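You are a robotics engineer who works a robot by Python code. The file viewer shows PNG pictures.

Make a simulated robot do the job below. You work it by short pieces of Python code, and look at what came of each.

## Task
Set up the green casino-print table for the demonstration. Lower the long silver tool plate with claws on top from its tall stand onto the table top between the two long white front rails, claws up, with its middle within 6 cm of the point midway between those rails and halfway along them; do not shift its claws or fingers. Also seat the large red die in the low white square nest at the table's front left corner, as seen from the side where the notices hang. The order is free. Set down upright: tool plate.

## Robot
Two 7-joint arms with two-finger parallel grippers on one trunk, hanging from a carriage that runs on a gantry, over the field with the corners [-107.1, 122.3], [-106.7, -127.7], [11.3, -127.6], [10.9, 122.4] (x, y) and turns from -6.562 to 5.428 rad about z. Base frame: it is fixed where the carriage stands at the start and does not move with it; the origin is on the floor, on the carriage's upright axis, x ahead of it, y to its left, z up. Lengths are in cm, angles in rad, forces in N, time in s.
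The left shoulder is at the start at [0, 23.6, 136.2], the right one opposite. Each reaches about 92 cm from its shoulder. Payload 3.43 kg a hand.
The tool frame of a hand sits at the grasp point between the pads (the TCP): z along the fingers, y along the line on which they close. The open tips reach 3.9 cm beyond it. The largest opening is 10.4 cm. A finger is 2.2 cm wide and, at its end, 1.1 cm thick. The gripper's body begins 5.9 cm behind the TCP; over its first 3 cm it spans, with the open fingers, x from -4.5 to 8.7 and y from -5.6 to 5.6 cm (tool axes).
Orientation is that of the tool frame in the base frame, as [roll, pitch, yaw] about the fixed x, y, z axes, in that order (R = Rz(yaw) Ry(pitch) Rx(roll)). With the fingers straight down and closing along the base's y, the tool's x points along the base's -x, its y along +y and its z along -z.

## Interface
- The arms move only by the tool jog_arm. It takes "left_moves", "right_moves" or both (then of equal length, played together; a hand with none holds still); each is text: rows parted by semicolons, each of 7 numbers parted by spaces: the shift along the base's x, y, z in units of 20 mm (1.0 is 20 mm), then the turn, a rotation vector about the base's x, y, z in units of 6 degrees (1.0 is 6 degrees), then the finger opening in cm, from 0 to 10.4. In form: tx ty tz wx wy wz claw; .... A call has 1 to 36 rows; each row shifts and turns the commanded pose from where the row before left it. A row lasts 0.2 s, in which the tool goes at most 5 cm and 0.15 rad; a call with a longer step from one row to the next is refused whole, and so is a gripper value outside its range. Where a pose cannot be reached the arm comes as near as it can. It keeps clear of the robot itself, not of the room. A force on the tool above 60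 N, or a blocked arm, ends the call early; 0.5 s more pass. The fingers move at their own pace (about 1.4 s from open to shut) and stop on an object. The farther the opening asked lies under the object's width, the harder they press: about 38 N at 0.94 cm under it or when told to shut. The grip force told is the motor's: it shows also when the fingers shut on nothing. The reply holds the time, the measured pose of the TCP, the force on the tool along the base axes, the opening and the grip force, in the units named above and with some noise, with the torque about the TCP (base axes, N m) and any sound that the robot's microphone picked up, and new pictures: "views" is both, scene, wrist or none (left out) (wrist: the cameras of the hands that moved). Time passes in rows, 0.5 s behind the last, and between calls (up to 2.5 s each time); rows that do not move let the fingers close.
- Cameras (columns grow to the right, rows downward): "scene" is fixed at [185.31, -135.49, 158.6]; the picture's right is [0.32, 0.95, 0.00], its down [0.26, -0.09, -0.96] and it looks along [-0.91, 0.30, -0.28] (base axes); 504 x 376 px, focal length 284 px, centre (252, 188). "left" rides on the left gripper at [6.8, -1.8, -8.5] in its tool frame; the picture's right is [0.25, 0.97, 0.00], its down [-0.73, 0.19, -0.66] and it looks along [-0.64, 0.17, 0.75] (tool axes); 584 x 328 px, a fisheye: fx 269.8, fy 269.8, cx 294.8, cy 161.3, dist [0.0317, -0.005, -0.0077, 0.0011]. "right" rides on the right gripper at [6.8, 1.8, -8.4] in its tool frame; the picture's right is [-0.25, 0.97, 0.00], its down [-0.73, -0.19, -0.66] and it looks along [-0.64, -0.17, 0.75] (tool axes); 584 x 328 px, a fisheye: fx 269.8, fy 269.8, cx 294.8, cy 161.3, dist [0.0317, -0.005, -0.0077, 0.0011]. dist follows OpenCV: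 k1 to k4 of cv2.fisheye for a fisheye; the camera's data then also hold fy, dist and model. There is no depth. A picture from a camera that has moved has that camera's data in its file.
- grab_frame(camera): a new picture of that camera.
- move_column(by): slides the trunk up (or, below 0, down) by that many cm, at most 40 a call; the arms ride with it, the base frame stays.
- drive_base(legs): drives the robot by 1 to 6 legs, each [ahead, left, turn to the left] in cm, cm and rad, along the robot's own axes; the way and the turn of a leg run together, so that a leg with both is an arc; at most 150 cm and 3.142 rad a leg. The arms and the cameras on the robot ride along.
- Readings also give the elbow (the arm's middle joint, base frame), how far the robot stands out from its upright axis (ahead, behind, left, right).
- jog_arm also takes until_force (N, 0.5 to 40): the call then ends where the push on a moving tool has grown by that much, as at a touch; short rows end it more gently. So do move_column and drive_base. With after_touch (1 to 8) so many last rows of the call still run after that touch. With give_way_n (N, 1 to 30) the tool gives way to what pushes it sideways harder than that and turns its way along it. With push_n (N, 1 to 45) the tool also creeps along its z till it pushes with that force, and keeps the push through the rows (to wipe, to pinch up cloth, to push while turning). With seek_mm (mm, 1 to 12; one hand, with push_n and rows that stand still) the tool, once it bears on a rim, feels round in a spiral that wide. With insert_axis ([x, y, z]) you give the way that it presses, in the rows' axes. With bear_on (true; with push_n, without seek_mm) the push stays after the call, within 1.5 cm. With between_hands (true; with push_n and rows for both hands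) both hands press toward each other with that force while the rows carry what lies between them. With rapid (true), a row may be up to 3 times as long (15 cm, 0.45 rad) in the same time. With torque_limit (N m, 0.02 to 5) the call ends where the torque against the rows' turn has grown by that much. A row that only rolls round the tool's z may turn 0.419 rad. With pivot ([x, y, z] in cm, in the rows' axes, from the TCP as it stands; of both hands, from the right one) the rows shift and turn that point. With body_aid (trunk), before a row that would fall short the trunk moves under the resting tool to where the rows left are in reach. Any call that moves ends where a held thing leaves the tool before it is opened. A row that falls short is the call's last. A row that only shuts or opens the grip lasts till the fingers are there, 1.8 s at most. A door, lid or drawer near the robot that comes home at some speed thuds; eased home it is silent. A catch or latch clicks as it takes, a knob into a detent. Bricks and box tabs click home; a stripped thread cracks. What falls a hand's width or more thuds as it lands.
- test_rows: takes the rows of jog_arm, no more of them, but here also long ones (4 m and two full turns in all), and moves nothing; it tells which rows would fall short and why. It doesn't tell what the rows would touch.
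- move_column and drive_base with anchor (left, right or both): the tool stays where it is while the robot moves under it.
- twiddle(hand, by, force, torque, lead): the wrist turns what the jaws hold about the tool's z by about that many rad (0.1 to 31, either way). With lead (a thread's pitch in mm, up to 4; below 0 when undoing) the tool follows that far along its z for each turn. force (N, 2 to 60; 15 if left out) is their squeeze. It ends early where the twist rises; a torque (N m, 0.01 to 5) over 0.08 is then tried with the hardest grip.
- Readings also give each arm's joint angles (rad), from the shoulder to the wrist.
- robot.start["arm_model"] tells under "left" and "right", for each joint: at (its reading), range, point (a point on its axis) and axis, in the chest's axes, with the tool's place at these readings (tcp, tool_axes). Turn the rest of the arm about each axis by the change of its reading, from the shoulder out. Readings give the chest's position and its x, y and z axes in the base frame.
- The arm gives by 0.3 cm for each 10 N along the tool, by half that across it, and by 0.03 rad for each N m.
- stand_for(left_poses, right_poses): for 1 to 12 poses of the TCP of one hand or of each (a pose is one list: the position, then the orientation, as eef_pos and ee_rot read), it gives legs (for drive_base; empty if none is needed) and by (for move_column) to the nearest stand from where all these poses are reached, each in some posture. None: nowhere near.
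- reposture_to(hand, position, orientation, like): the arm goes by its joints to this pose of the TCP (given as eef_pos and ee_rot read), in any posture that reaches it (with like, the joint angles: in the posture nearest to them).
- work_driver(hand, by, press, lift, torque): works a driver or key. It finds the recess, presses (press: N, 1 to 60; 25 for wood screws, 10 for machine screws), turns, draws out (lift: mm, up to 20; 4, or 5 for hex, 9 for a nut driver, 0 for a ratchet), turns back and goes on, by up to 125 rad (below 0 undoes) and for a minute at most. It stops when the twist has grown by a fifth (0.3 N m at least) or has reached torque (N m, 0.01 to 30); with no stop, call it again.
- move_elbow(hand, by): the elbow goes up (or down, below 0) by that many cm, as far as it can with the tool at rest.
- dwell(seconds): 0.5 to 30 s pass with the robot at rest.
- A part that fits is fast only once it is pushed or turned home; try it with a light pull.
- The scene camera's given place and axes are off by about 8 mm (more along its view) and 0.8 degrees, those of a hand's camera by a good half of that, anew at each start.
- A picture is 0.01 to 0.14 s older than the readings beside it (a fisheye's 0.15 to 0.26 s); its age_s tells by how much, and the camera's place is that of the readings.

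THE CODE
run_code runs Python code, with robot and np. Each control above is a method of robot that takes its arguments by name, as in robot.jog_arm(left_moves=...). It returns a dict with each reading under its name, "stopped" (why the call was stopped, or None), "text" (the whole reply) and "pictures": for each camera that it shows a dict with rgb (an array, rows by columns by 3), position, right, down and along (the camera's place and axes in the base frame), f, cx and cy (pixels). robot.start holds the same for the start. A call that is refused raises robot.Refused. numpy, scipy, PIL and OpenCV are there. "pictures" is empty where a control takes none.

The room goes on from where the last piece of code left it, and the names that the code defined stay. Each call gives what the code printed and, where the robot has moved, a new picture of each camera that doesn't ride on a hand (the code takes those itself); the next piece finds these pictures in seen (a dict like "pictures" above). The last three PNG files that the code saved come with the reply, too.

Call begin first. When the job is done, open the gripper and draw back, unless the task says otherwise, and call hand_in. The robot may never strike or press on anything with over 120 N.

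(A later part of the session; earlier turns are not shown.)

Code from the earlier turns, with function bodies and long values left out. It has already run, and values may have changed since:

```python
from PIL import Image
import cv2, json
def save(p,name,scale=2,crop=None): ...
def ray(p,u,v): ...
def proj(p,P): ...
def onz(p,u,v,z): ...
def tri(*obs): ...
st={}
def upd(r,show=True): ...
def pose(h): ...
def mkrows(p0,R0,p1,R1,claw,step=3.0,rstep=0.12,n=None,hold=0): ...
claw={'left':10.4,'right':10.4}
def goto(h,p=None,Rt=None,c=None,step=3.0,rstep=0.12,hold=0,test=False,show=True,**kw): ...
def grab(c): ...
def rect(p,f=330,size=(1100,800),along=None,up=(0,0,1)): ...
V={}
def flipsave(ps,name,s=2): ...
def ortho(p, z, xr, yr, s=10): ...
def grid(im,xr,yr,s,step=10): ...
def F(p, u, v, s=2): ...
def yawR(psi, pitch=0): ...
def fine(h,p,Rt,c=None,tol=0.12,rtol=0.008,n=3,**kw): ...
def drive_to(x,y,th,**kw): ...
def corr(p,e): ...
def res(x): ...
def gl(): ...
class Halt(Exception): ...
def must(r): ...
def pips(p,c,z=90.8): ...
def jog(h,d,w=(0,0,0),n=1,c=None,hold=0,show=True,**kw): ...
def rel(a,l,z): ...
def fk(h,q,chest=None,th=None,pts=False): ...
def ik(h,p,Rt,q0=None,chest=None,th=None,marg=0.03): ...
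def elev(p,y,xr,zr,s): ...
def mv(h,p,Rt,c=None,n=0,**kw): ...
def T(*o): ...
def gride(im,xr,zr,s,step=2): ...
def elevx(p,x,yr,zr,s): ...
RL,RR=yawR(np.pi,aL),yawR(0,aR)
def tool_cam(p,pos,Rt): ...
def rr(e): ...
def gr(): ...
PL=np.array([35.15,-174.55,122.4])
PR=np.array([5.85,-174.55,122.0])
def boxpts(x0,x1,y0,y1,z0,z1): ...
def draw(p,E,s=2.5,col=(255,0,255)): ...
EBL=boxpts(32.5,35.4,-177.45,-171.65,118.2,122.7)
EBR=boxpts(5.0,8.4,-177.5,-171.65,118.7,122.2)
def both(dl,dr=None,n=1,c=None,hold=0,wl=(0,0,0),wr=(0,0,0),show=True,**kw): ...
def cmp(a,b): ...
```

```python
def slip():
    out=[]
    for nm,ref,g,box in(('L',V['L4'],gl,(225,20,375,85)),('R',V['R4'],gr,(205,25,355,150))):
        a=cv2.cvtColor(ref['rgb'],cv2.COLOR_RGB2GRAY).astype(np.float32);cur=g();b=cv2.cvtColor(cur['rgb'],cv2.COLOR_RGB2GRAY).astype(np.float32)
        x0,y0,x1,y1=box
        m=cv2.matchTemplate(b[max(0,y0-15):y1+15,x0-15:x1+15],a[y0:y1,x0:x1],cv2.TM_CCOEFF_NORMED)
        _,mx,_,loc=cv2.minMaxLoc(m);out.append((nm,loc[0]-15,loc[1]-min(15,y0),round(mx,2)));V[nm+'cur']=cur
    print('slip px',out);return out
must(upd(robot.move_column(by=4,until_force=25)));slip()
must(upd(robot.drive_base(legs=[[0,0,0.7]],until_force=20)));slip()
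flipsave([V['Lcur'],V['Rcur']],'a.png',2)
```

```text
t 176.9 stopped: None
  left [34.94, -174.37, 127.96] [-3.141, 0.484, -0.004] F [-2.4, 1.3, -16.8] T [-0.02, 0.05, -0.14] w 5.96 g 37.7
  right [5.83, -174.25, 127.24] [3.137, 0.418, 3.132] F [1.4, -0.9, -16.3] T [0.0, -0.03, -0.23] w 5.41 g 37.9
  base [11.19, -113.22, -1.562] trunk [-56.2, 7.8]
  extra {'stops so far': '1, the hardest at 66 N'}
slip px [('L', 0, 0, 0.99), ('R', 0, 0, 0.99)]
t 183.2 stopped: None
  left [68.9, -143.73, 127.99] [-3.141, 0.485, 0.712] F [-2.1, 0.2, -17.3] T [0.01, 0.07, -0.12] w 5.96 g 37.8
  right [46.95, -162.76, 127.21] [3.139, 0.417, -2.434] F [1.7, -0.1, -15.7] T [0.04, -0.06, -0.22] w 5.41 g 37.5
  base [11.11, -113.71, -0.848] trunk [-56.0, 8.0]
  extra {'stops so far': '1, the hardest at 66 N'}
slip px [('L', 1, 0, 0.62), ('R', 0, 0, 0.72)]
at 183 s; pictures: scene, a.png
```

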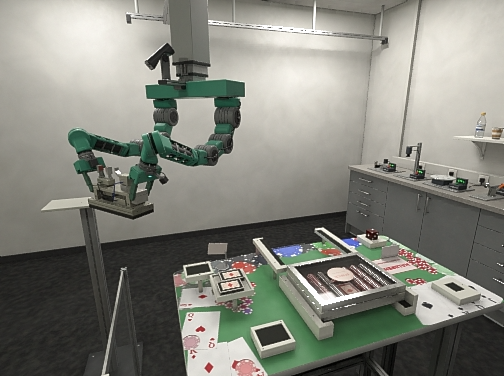

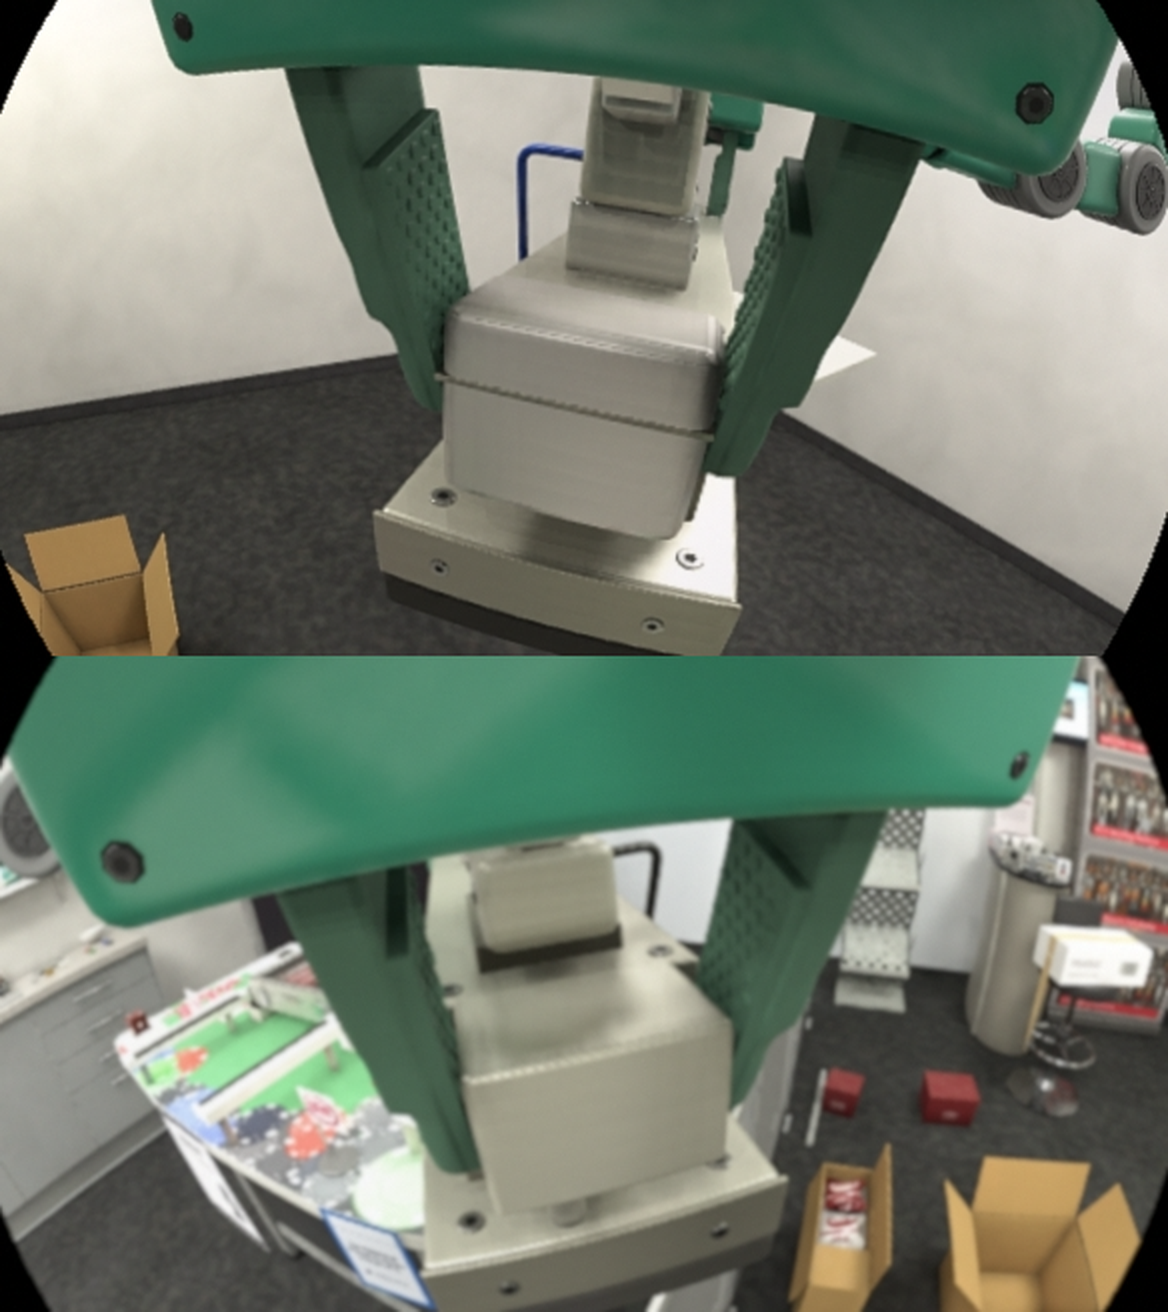

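```python
def plate():
    a,_=pose('left');b,_=pose('right');d=a-b
    print('mid',(a+b)/2,'yaw from +y (deg)',round(np.degrees(np.arctan2(-d[0],d[1])),2),'span',round(np.linalg.norm(d),2),'dz',round(d[2],2));return (a+b)/2,np.arctan2(-d[0],d[1])
must(upd(robot.drive_base(legs=[[0,0,0.85]],until_force=20)));slip();m,yw=plate()
must(upd(robot.drive_base(legs=[[0,float(-71.6-m[1]),0]],until_force=20)));slip();m,yw=plate()
```

```text
t 190.1 stopped: None
  left [72.21, -91.12, 127.99] [-3.141, 0.486, 1.546] F [0.5, -0.2, -17.0] T [0.0, 0.04, -0.08] w 5.96 g 37.8
  right [71.58, -120.29, 127.13] [3.137, 0.418, -1.602] F [0.5, 1.9, -17.0] T [0.01, -0.07, 0.08] w 5.41 g 37.8
  base [10.91, -113.55, -0.018] trunk [-56.0, 8.0]
  extra {'stops so far': '1, the hardest at 66 N'}
slip px [('L', -1, -1, 0.69), ('R', -2, 0, 0.56)]
mid [  71.89 -105.71  127.56] yaw from +y (deg) -1.24 span 29.19 dz 0.86
t 197.6 stopped: None
  left [72.07, -56.35, 127.91] [-3.141, 0.486, 1.547] F [0.0, 0.2, -17.4] T [-0.04, 0.11, -0.07] w 5.96 g 37.7
  right [71.4, -85.59, 127.07] [3.136, 0.417, -1.602] F [-0.4, 0.4, -16.8] T [0.02, -0.09, 0.03] w 5.41 g 38.2
  base [10.73, -78.8, -0.018] trunk [-56.0, 8.0]
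  extra {'stops so far': '1, the hardest at 66 N'}
slip px [('L', 0, 0, 0.74), ('R', 0, -1, 0.41)]
mid [ 71.73 -70.97 127.49] yaw from +y (deg) -1.31 span 29.26 dz 0.84
at 198 s; pictures: scene
```

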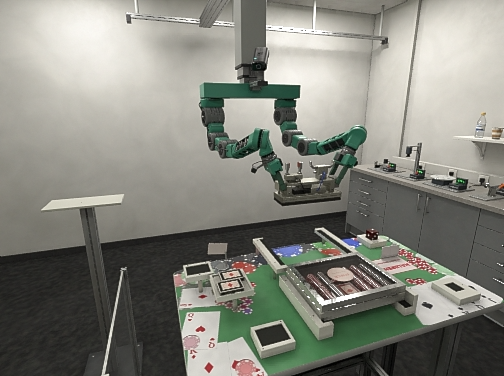

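```python
must(upd(robot.drive_base(legs=[[0,0,0.022]],until_force=20)));m,yw=plate()
must(upd(robot.move_column(by=-18.5,until_force=10)));slip();m,yw=plate()
xr,yr=(50,94),(-100,-44)
Image.fromarray(np.hstack([grid(ortho(V[k],94.2,xr,yr,14),xr,yr,14,4) for k in ('Lcur','Rcur')])).save('b.png')
flipsave([V['Lcur'],V['Rcur']],'a.png',2)
```

```text
t 198.6 stopped: None
  left [71.55, -54.98, 127.85] [-3.139, 0.487, 1.569] F [0.6, 0.3, -16.5] T [-0.03, 0.05, -0.05] w 5.96 g 38.1
  right [71.67, -84.34, 127.11] [3.137, 0.417, -1.578] F [-0.5, -0.7, -16.0] T [-0.02, -0.07, 0.04] w 5.41 g 37.9
  base [11.23, -79.21, 0.004] trunk [-56.0, 8.0]
  extra {'stops so far': '1, the hardest at 66 N'}
mid [ 71.61 -69.66 127.48] yaw from +y (deg) 0.23 span 29.37 dz 0.74
t 210.6 stopped: None
  left [71.56, -55.09, 109.25] [-3.141, 0.484, 1.572] F [1.0, -0.7, -17.3] T [0.03, 0.02, 0.02] w 5.96 g 37.6
  right [71.65, -84.13, 108.72] [3.138, 0.42, -1.577] F [0.3, -0.3, -17.0] T [0.02, -0.03, 0.12] w 5.41 g 37.9
  base [11.23, -79.21, 0.004] trunk [-37.5, 26.5]
  extra {'stops so far': '1, the hardest at 66 N'}
slip px [('L', 0, 0, 0.64), ('R', 15, 15, 0.37)]
mid [ 71.61 -69.61 108.98] yaw from +y (deg) 0.18 span 29.04 dz 0.53
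at 211 s; pictures: scene, b.png, a.png
```

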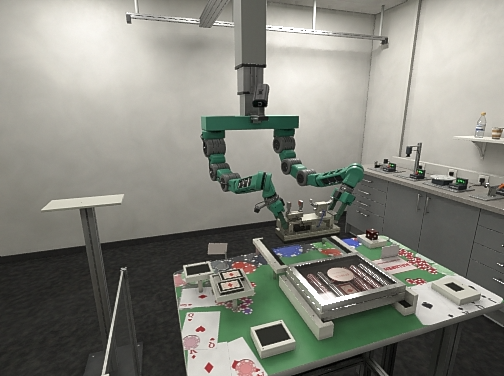

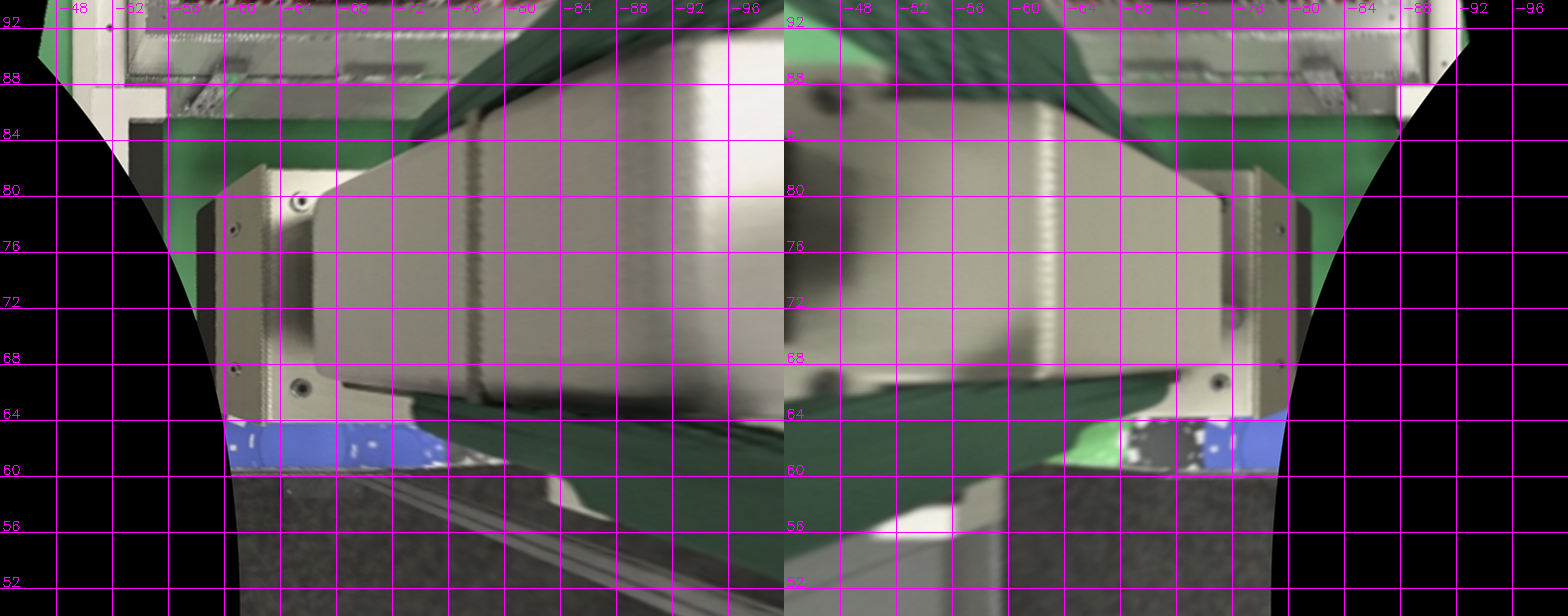

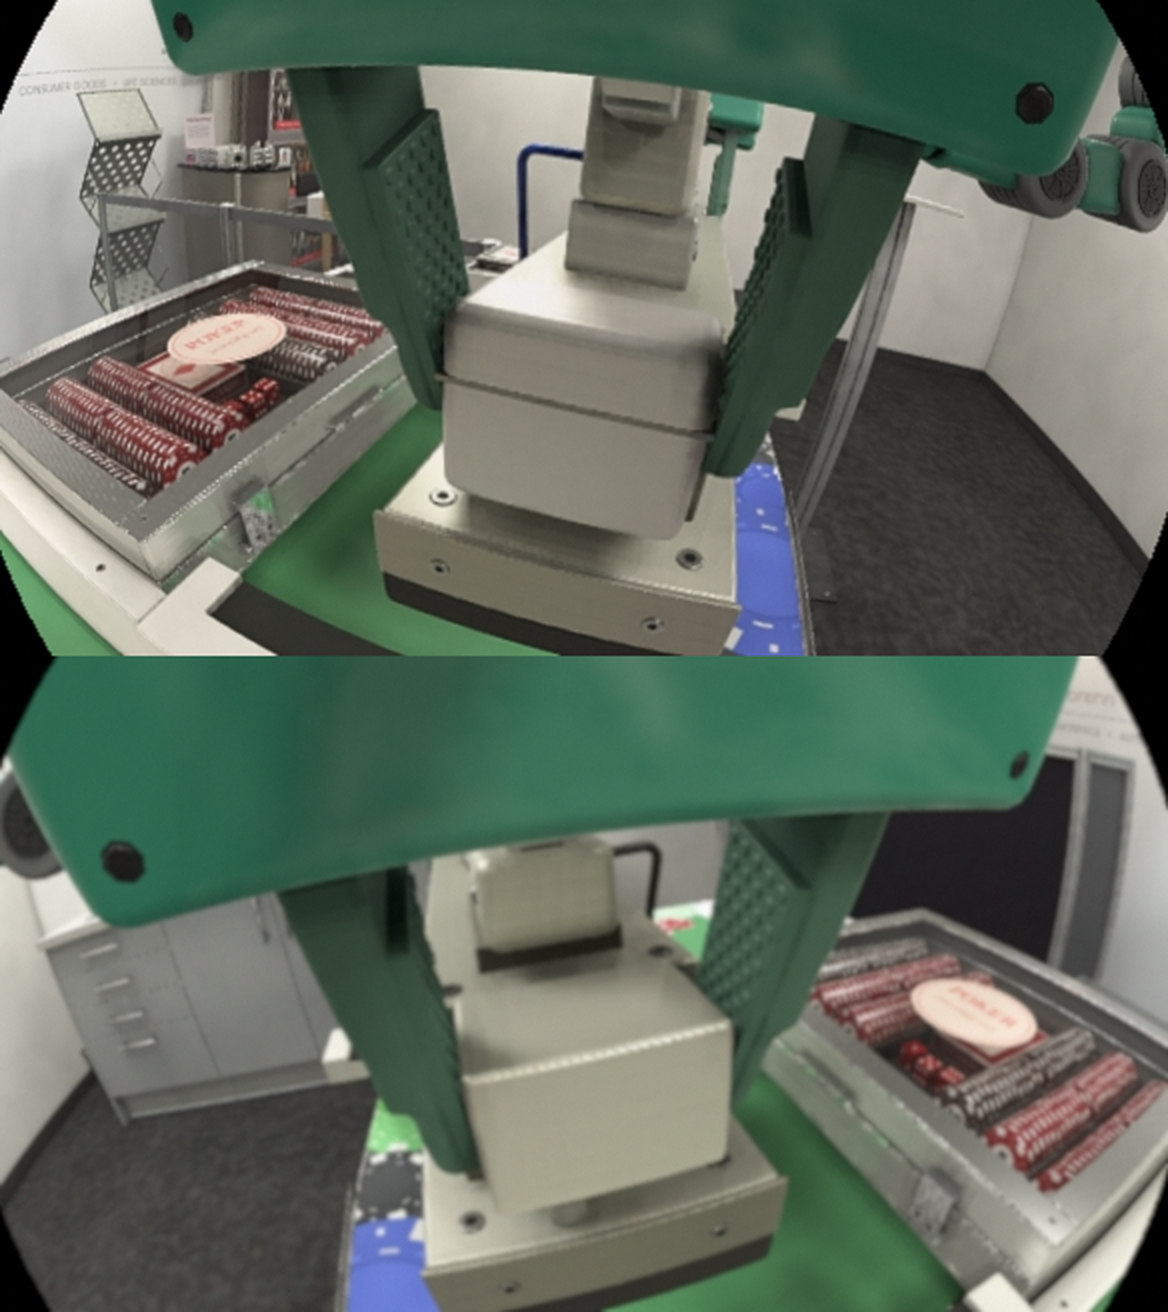

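```python
def meanplate(n=3):
    A=[];B=[]
    for i in range(n):
        upd(robot.dwell(seconds=0.5),False);A.append(st['left_eef_pos']);B.append(st['right_eef_pos'])
    a,b=np.mean(A,0),np.mean(B,0);d=a-b
    print('L',a,'R',b,'mid',(a+b)/2,'yaw',round(np.degrees(np.arctan2(-d[0],d[1])),2),'F',st['left_mean force'],st['right_mean force']);return (a+b)/2
must(both([0,-1.95,0],n=10,hold=2,until_force=15,show=False));m=meanplate()
must(upd(robot.move_column(by=-3.5,until_force=6)));m=meanplate();slip()
Image.fromarray(np.hstack([grid(ortho(V[k],94.2,(66,94),yr2,24),(66,94),yr2,24,2) for k,yr2 in (('Lcur',(-66,-46)),('Rcur',(-98,-78)))])).save('b.png')
flipsave([V['Lcur'],V['Rcur']],'a.png',2)
```

```text
L [ 71.94 -56.94 109.54] R [ 71.76 -86.01 108.7 ] mid [ 71.85 -71.47 109.12] yaw -0.35 F [-0.34, 1.51, -17.09] [0.07, -1.89, -16.22]
t 218.6 stopped: None
  left [71.82, -56.99, 106.14] [-3.139, 0.483, 1.57] F [-0.1, 2.4, -17.6] T [0.07, 0.07, -0.14] w 5.96 g 38.2
  right [71.79, -86.15, 105.24] [3.139, 0.421, -1.579] F [0.1, -1.9, -16.0] T [0.08, -0.06, 0.02] w 5.41 g 37.4
  base [11.23, -79.21, 0.004] trunk [-34.0, 30.0]
  extra {'stops so far': '1, the hardest at 66 N'}
L [ 71.85 -56.98 106.11] R [ 71.79 -86.15 105.23] mid [ 71.82 -71.57 105.67] yaw -0.12 F [-0.12, 1.65, -17.63] [0.27, -1.75, -16.1]
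slip px [('L', 0, 0, 0.74), ('R', 15, 15, 0.35)]
at 220 s; pictures: scene, b.png, a.png
```

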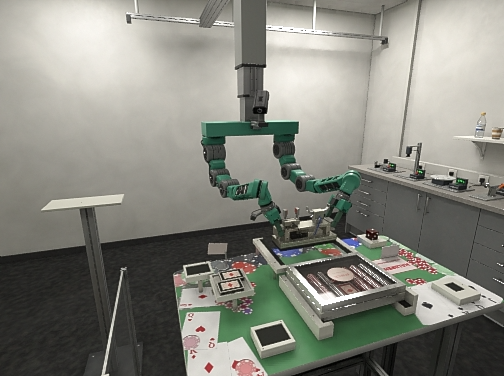

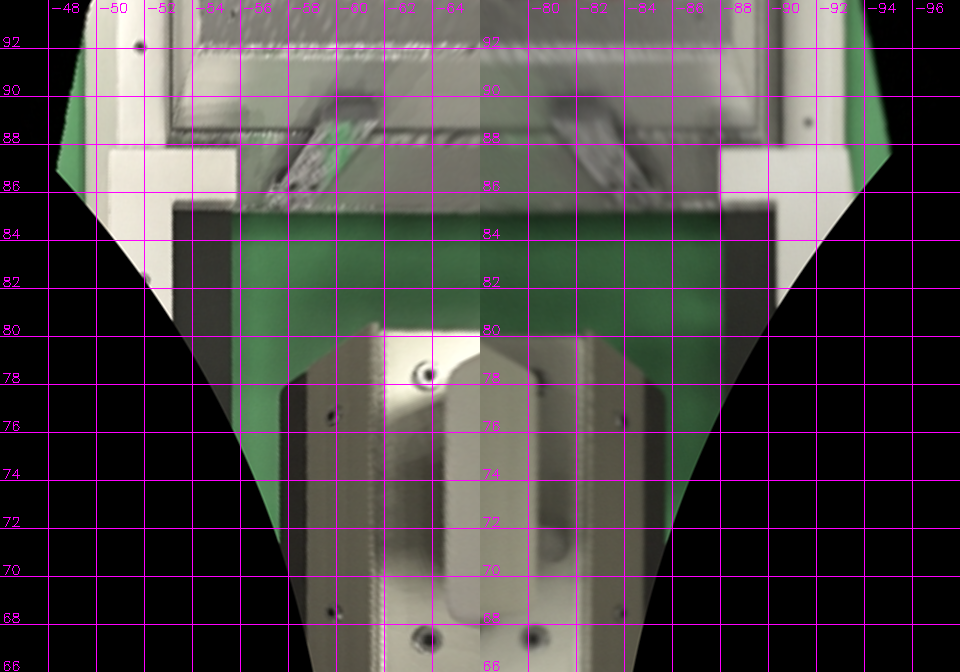

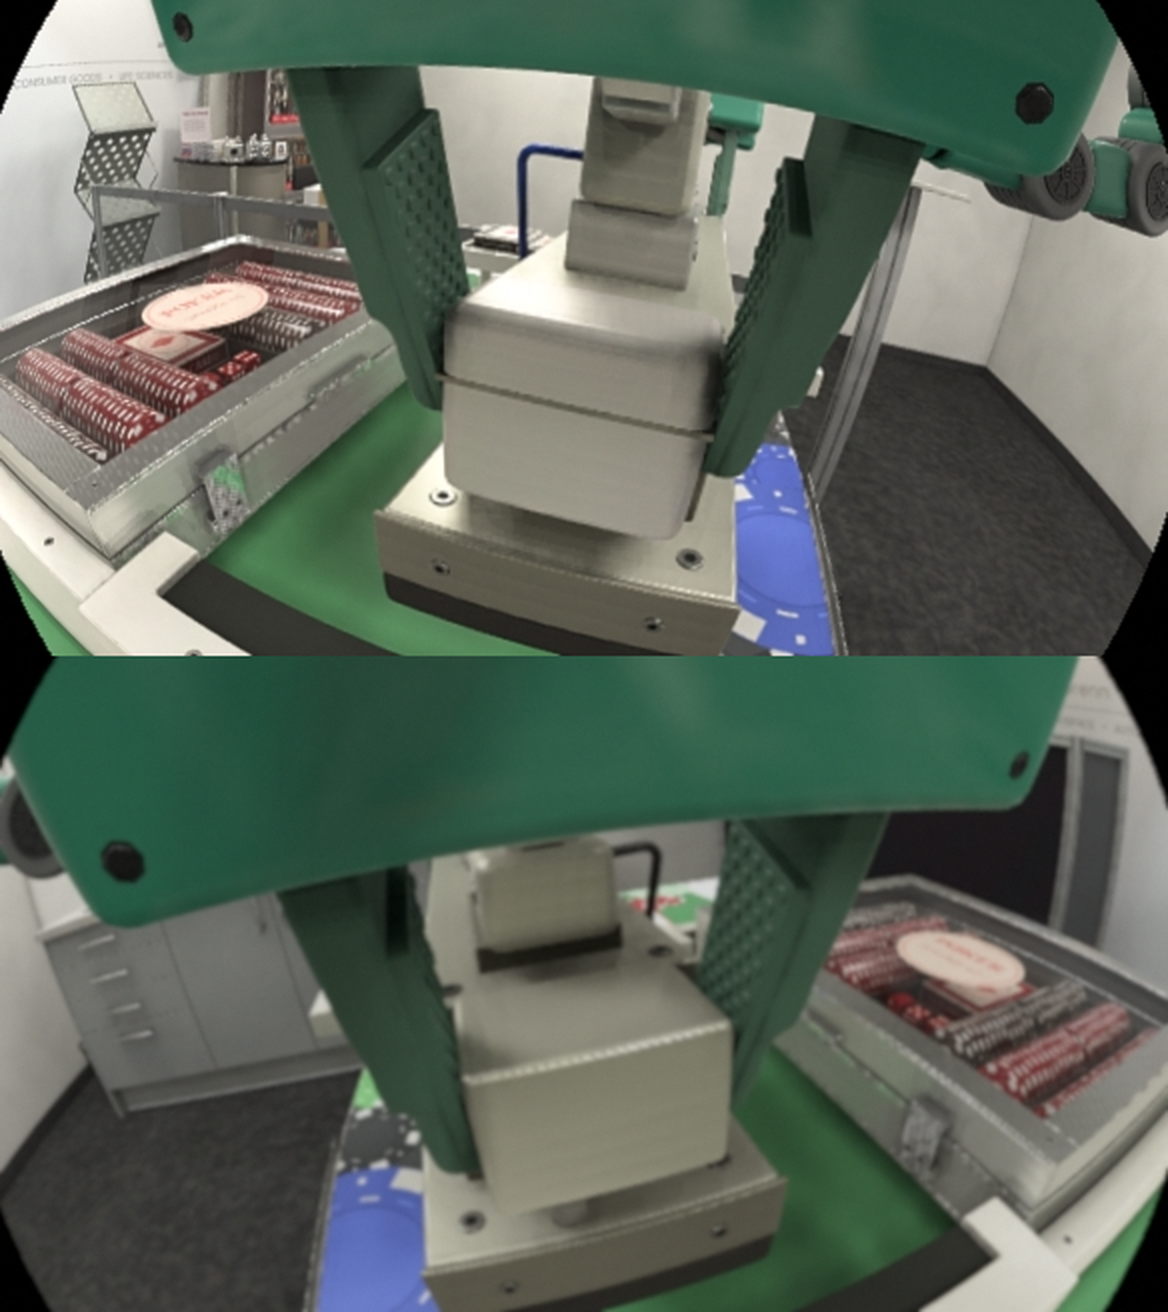

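```python
must(upd(robot.move_column(by=-3.0,until_force=5),False));m=meanplate(2)
must(upd(robot.move_column(by=-3.0,until_force=5),False));m=meanplate(2)
must(upd(robot.move_column(by=-2.3,until_force=5),False));m=meanplate(2);slip()
print(st['left_elbow'],st['right_elbow'])
flipsave([V['Lcur'],V['Rcur']],'a.png',2)
save(grab('scene'),'b.png',6,(170,150,400,320))
```

```text
L [ 71.92 -56.94 103.16] R [ 71.78 -86.14 102.23] mid [ 71.85 -71.54 102.69] yaw -0.27 F [-0.22, 1.07, -17.52] [0.26, -1.6, -15.83]
L [ 71.99 -57.06 100.05] R [ 71.89 -86.26  99.24] mid [ 71.94 -71.66  99.64] yaw -0.2 F [-0.12, 2.45, -17.25] [0.39, -2.76, -15.7]
L [ 71.88 -57.    97.73] R [ 71.78 -86.03  96.98] mid [ 71.83 -71.52  97.36] yaw -0.2 F [-0.64, 2.16, -17.5] [-0.01, -2.14, -15.81]
slip px [('L', -5, 15, 0.19), ('R', 15, 15, 0.22)]
[36.1, -52.08, 107.2] [35.66, -99.53, 107.73]
at 230 s; pictures: scene, a.png, b.png
```

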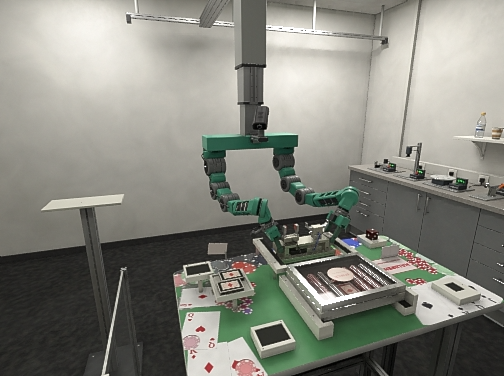

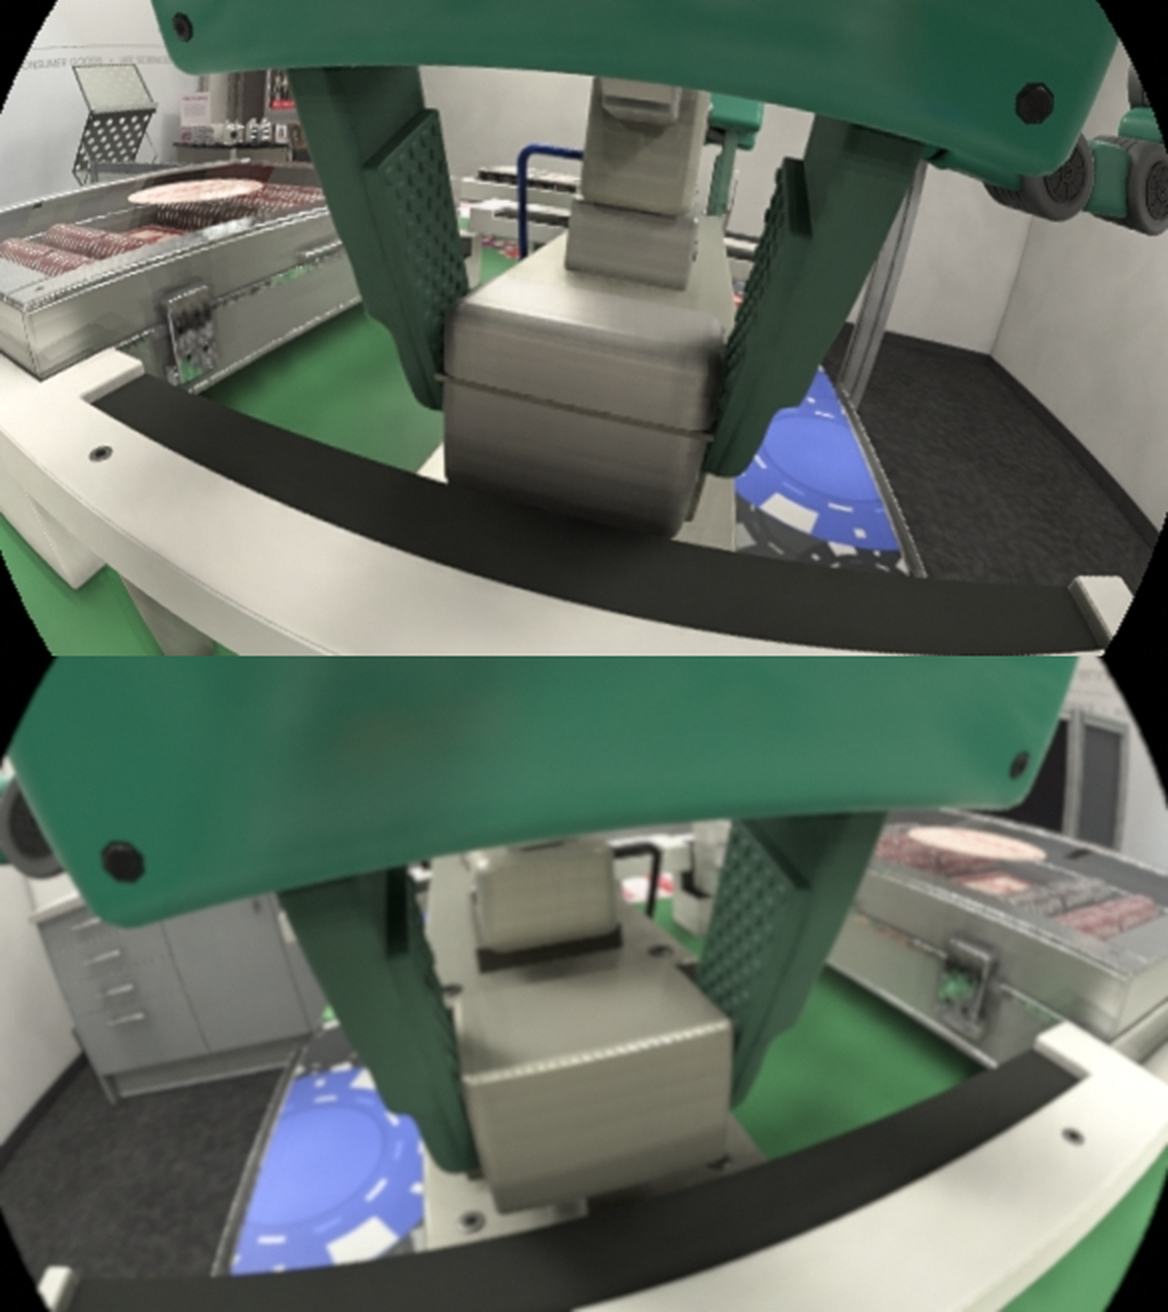

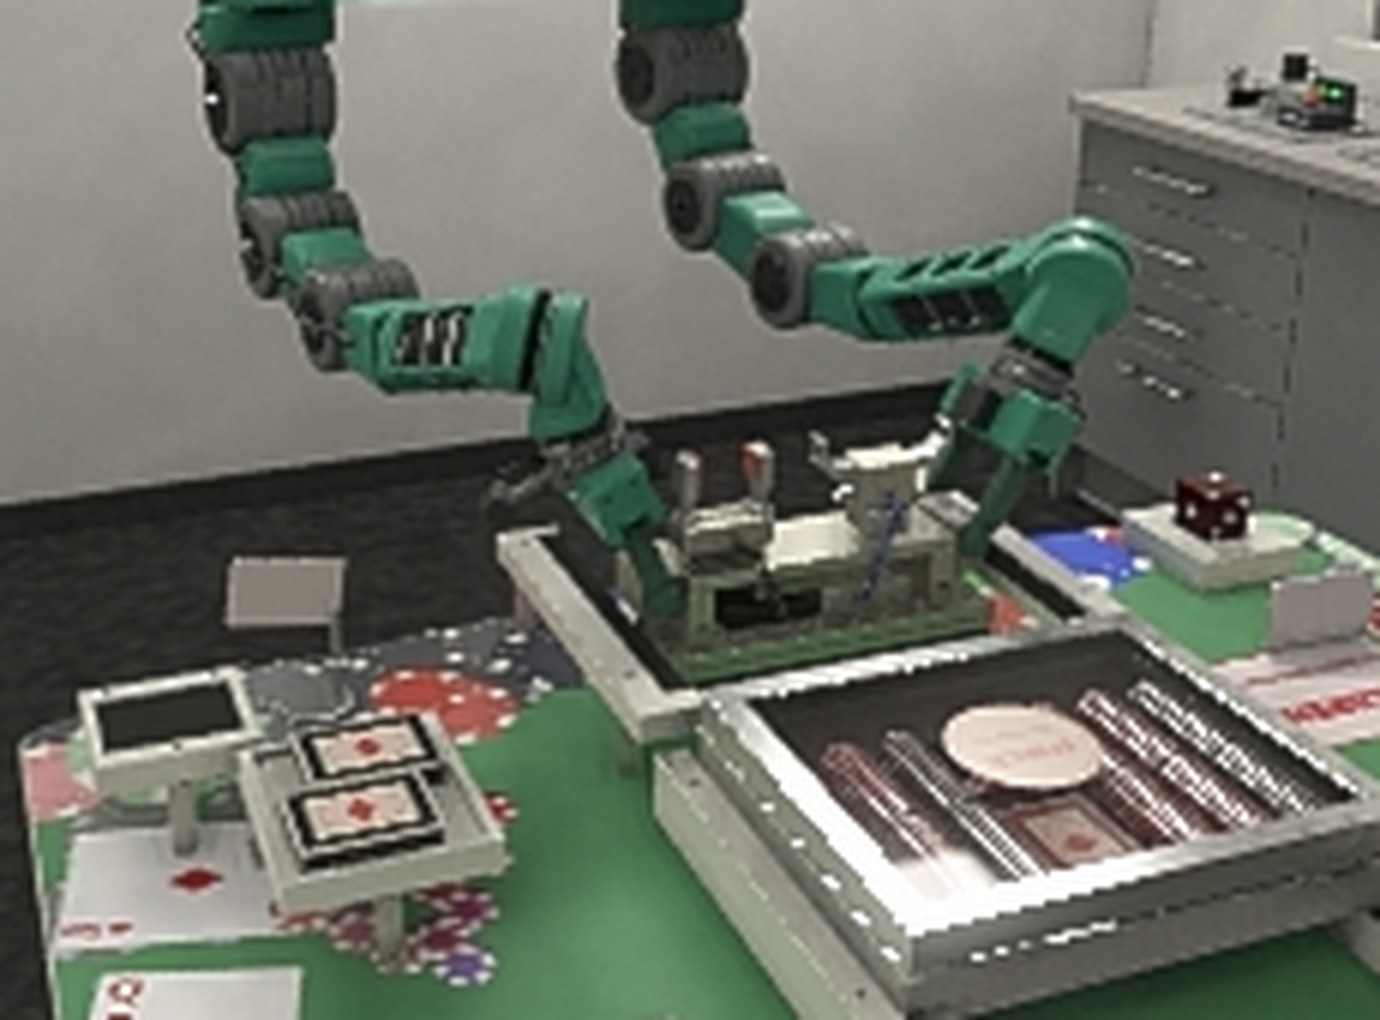

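```python
for i in range(12):
    fl,fr=st['left_mean force'][2],st['right_mean force'][2]
    if fl+fr>-3: break
    step=0.35 if fl+fr<-30 else 0.15
    try: r=upd(robot.move_column(by=-step,until_force=10),False)
    except robot.Refused as e: print(e);break
    if r['stopped']: print(r['stopped'])
    m=meanplate(1)
    if m[2]<95.0: break
```

```text
L [ 71.94 -57.08  97.37] R [ 71.86 -86.1   96.65] mid [ 71.9  -71.59  97.01] yaw -0.16 F [-0.62, 2.18, -17.31] [0.08, -2.78, -15.97]
L [ 71.85 -57.06  96.99] R [ 71.75 -86.19  96.25] mid [ 71.8  -71.62  96.62] yaw -0.2 F [-0.41, 2.44, -17.67] [0.34, -2.03, -16.29]
L [ 71.85 -56.89  96.72] R [ 71.85 -86.22  95.94] mid [ 71.85 -71.56  96.33] yaw -0.0 F [-0.69, 2.87, -17.15] [0.59, -2.28, -15.95]
L [ 71.96 -56.96  96.53] R [ 71.79 -86.1   95.81] mid [ 71.88 -71.53  96.17] yaw -0.33 F [-2.52, 2.02, -13.81] [-1.68, -2.33, -10.8]
L [ 71.96 -56.97  96.53] R [ 71.84 -86.1   95.81] mid [ 71.9  -71.53  96.17] yaw -0.24 F [-1.34, 0.0, -7.71] [-4.1, -2.58, -8.62]
L [ 71.96 -56.97  96.53] R [ 71.84 -86.1   95.81] mid [ 71.9  -71.53  96.17] yaw -0.24 F [-3.6, -0.75, -2.47] [-3.88, -2.72, -5.55]
L [ 71.96 -56.97  96.53] R [ 71.84 -86.1   95.81] mid [ 71.9  -71.53  96.17] yaw -0.24 F [-4.26, -0.91, -0.78] [-4.87, -3.15, -4.14]
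L [ 71.96 -56.97  96.53] R [ 71.84 -86.1   95.81] mid [ 71.9  -71.53  96.17] yaw -0.24 F [-6.6, -0.79, 2.49] [-6.08, -3.15, -1.08]
at 241 s; pictures: scene
```

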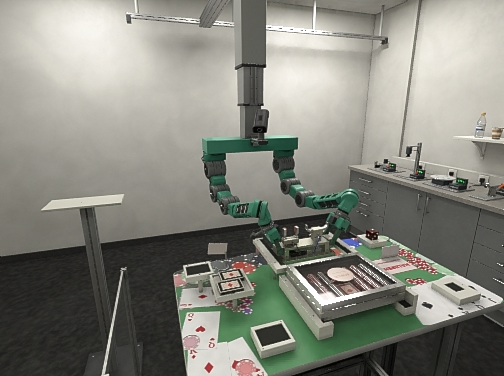

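```python
must(both([0,0,0],c=8.4,hold=4))
assert st['left_gripper_width']>8.1 and st['right_gripper_width']>8.1
zl=pose('left')[1].apply([0,0,1]);zr=pose('right')[1].apply([0,0,1])
must(both(-4*zl+[0,0,1],-4*zr+[0,0,1],n=10,hold=1,until_force=4))
V['L6']=gl();V['R6']=gr()
must(upd(robot.move_column(by=13,until_force=5)))
V['L7']=gl();V['R7']=gr()
flipsave([V['L6'],V['R6']],'a.png',2);flipsave([V['L7'],V['R7']],'b.png',2)
```

```text
t 244.4 stopped: None
  left [71.74, -56.91, 96.65] [-3.14, 0.485, 1.57] F [-0.5, -0.3, 0.3] T [0.02, 0.01, 0.03] w 8.38 g 0.1
  right [71.73, -86.34, 95.74] [3.138, 0.416, -1.577] F [0.1, 0.6, -0.2] T [0.01, 0.03, -0.01] w 8.33 g 0.0
  base [11.22, -79.21, 0.004] trunk [-24.2, 39.8]
  extra {'left_mean force': [-0.36, 0.26, -1.84], 'right_mean force': [-0.4, -0.3, -2.18], "left joints allow a turn about the tool's z of": [3.665, -2.443], "right joints allow a turn about the tool's z of": [2.094, -4.014], 'stops so far': '1, the hardest at 66 N'}
t 247.0 stopped: None
  left [71.93, -55.1, 100.22] [-3.141, 0.483, 1.567] F [0.9, 0.5, 0.7] T [0.01, 0.01, 0.0] w 8.38 g 0.0
  right [71.97, -87.93, 99.6] [3.138, 0.416, -1.577] F [-0.3, -0.3, -0.9] T [-0.02, 0.01, 0.01] w 8.33 g 0.0
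  base [11.23, -79.21, 0.004] trunk [-24.2, 39.8]
  extra {"left joints allow a turn about the tool's z of": [3.665, -2.618], "right joints allow a turn about the tool's z of": [2.094, -4.014], 'stops so far': '1, the hardest at 66 N'}
t 255.7 stopped: None
  left [71.85, -55.02, 113.38] [-3.141, 0.483, 1.567] F [1.1, -0.3, 0.2] T [0.03, 0.04, 0.02] w 8.38 g 0.2
  right [71.89, -87.86, 112.64] [3.138, 0.416, -1.577] F [-0.2, -0.2, -0.3] T [0.01, -0.01, 0.0] w 8.33 g 0.0
  base [11.23, -79.21, 0.004] trunk [-37.2, 26.8]
  extra {'stops so far': '1, the hardest at 66 N'}
at 256 s; pictures: scene, a.png, b.png
```

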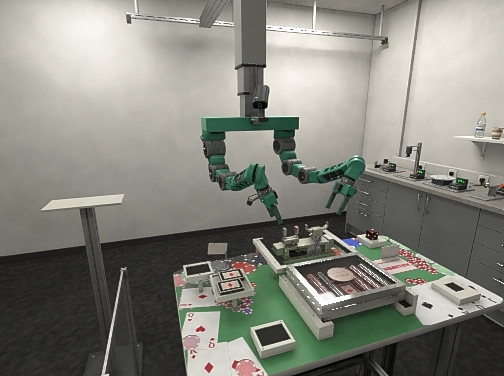

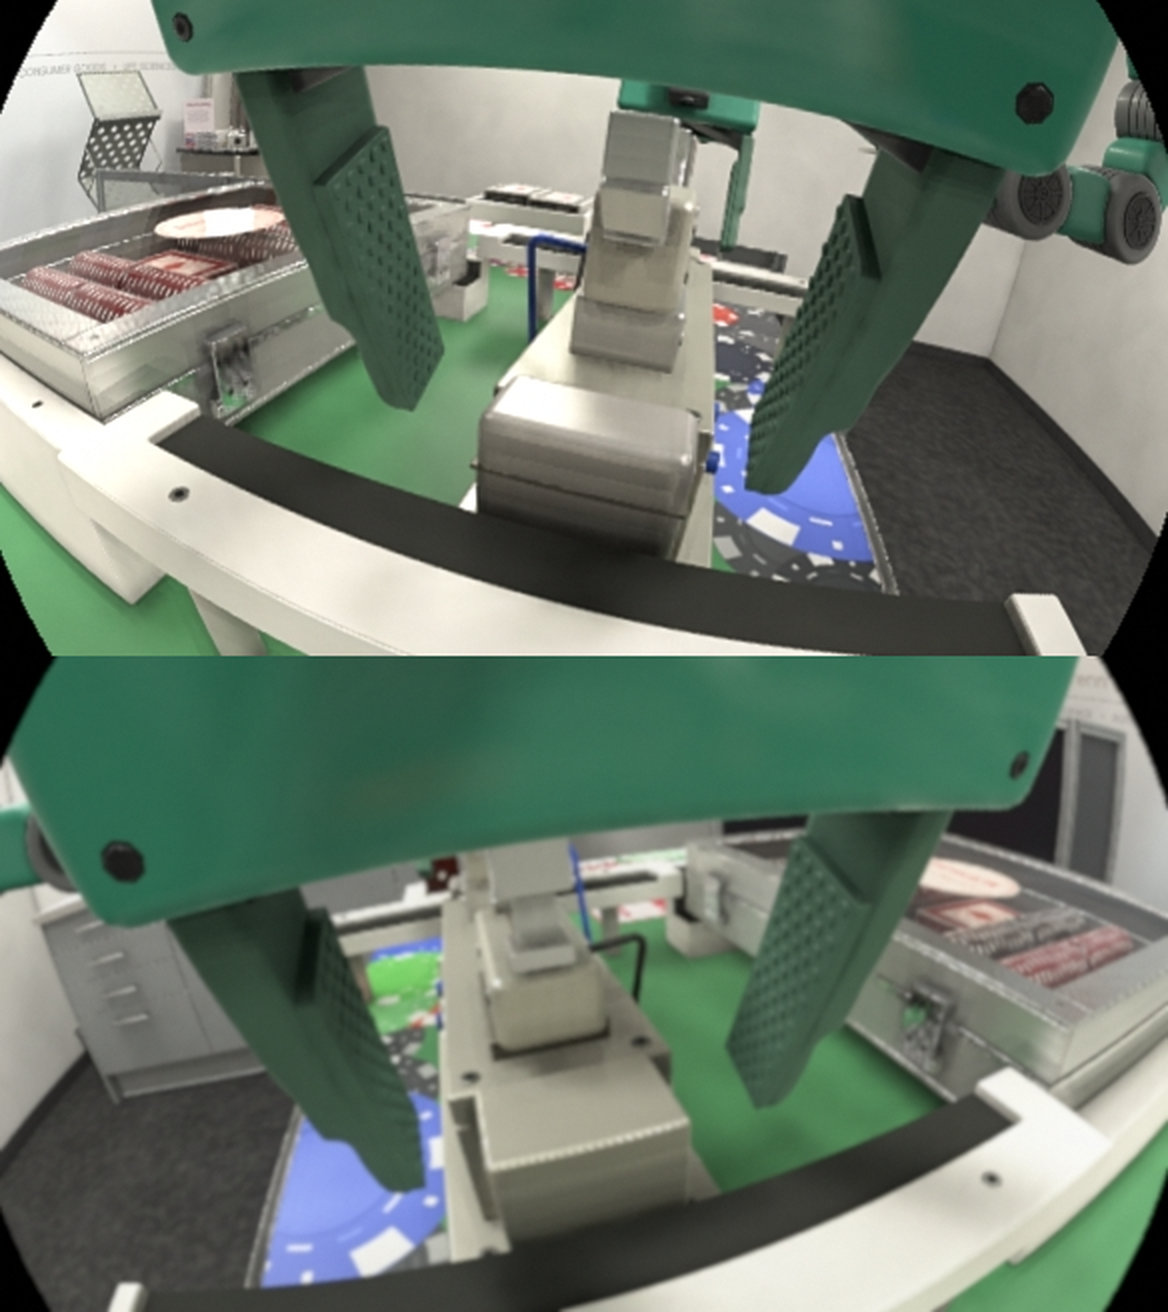

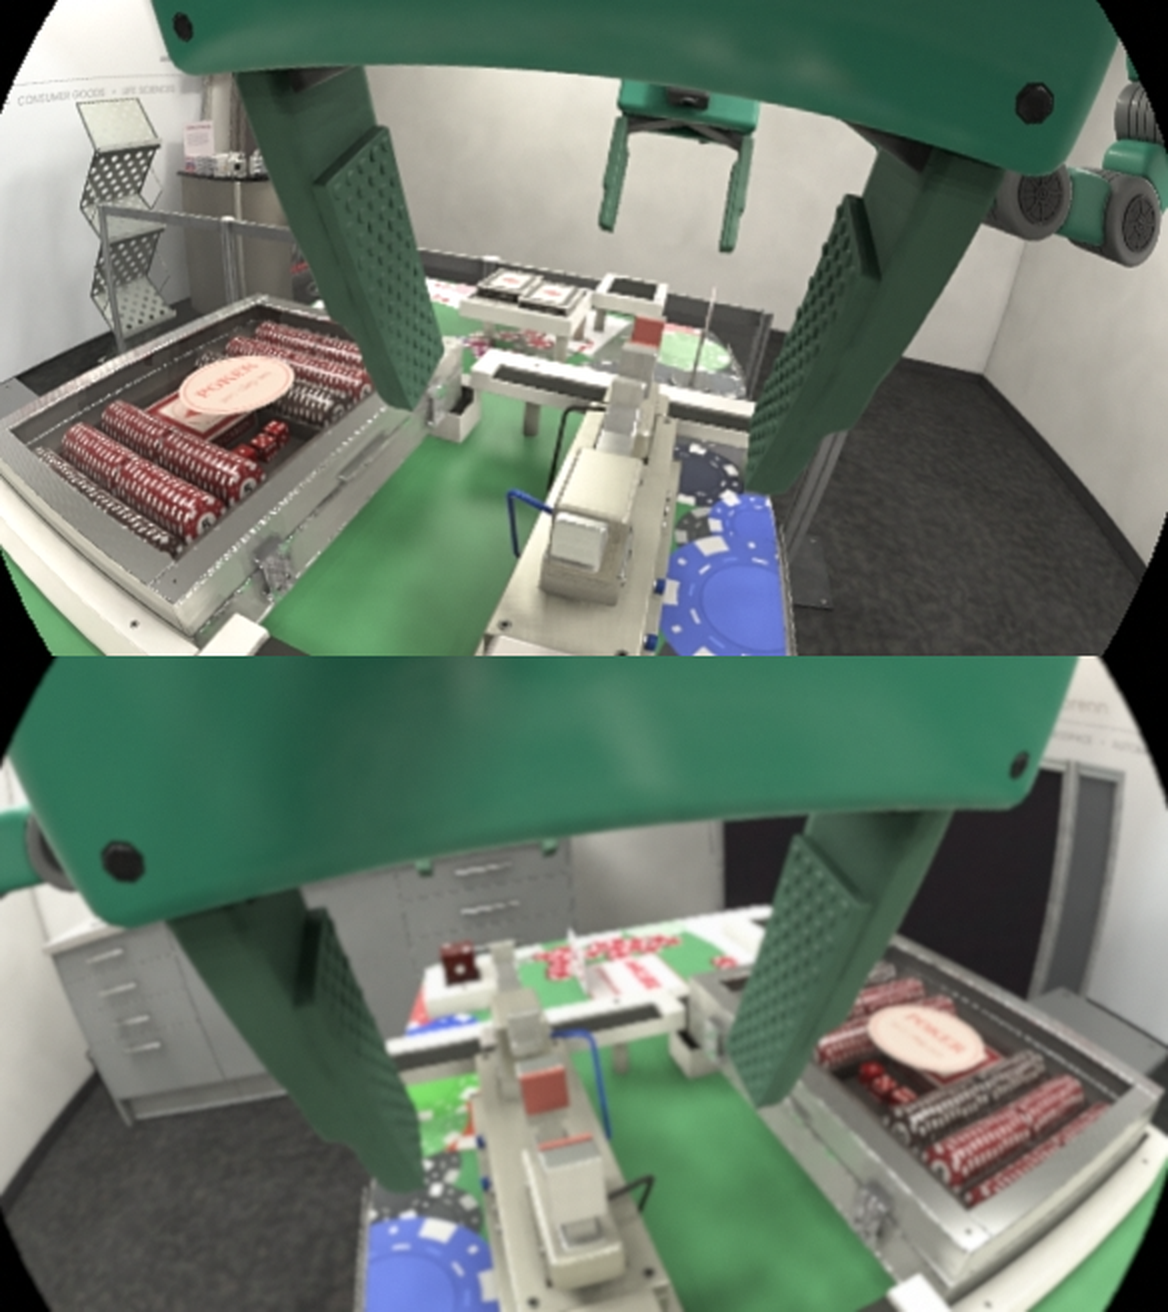

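```python
must(upd(robot.move_column(by=7),False))
mv('right',[60,-108,120],yawR(0.6,0.1),c=10.4)
mv('left',[62,-50,119],yawR(-0.7,0.1),c=10.4)
must(drive_to(0,-72,0))
mv('left',[52,-55,112],yawR(0,0.2))
mv('left',[48,-70,109],yawR(0,0.2)); V['Z1']=gl()
mv('left',[52,-56,112],yawR(-0.15,0.2)); V['Z2']=gl()
mv('left',[56,-30,108],yawR(0,0.0)); V['Z3']=gl()
print(pips(V['Z3'],(67.3,-26.4),93.6))
flipsave([V['Z1'],V['Z2']],'a.png',2.5);flipsave([V['Z3']],'c.png',2)
# front elevation now against the one on the stand
def elevy(p,x,yr,zr,s): return elevx(p,x,yr,zr,s)
A=gride(elevx(V['Z1'],71.85,(-90,-54),(98,110),30),(-90,-54),(98,110),30)
B=gride(elev(V['C'],-174.5,(2.2,38.2),(124,136),30),(2.2,38.2),(124,136),30)
Image.fromarray(np.vstack([A[:,:1080],B[:,:1080]])).save('b.png')
```

```text
t 259.8 None right [60.04, -107.85, 120.2] [-3.135, 0.102, -2.544] F [-0.2, -0.5, 0.5] w 10.41 g 0.0 q [0.14, -0.199, 1.379, 0.925, 2.04, 2.726, 1.272]
t 261.9 None left [61.83, -49.88, 119.01] [3.139, 0.104, 2.443] F [0.3, 0.6, -0.1] w 10.36 g 0.1 q [0.134, 0.038, 0.923, 1.176, 1.916, 2.88, 1.033]
t 263.4 stopped: None
  left [50.55, -42.87, 118.95] [-3.141, 0.106, 2.44] F [0.0, 0.2, 0.4] T [0.02, -0.01, -0.01] w 10.36 g 0.0
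  right [48.71, -100.63, 120.2] [-3.134, 0.103, -2.544] F [-0.2, -0.2, 0.7] T [-0.01, 0.01, -0.04] w 10.41 g 0.1
  base [-0.4, -72.02, 0.007] trunk [-46.9, 17.1]
  extra {'stops so far': '1, the hardest at 66 N'}
t 265.0 None left [52.18, -54.99, 112.0] [3.138, 0.198, 3.141] F [0.5, 0.2, -0.3] w 10.36 g 0.1 q [-0.145, 0.126, 0.471, 1.475, 2.201, 2.395, 2.365]
t 266.7 None left [47.78, -69.98, 108.84] [3.136, 0.198, 3.14] F [-0.1, 0.5, 0.4] w 10.36 g 0.1 q [-0.464, 0.147, 0.382, 1.497, 2.175, 2.346, 2.695]
t 268.3 None left [51.96, -55.99, 111.77] [-3.136, 0.205, 2.992] F [0.2, 0.3, -0.4] w 10.36 g 0.1 q [-0.145, 0.14, 0.454, 1.515, 2.201, 2.449, 2.19]
t 270.7 None left [56.0, -29.93, 108.59] [3.141, 0.001, -3.138] F [-0.5, -0.6, 0.6] w 10.36 g 0.0 q [0.311, 0.52, 0.319, 1.061, 2.201, 2.442, 1.89]
[[ 68.9  -27.84]
 [ 66.16 -25.1 ]]
at 271 s; pictures: scene, a.png, c.png, b.png
```

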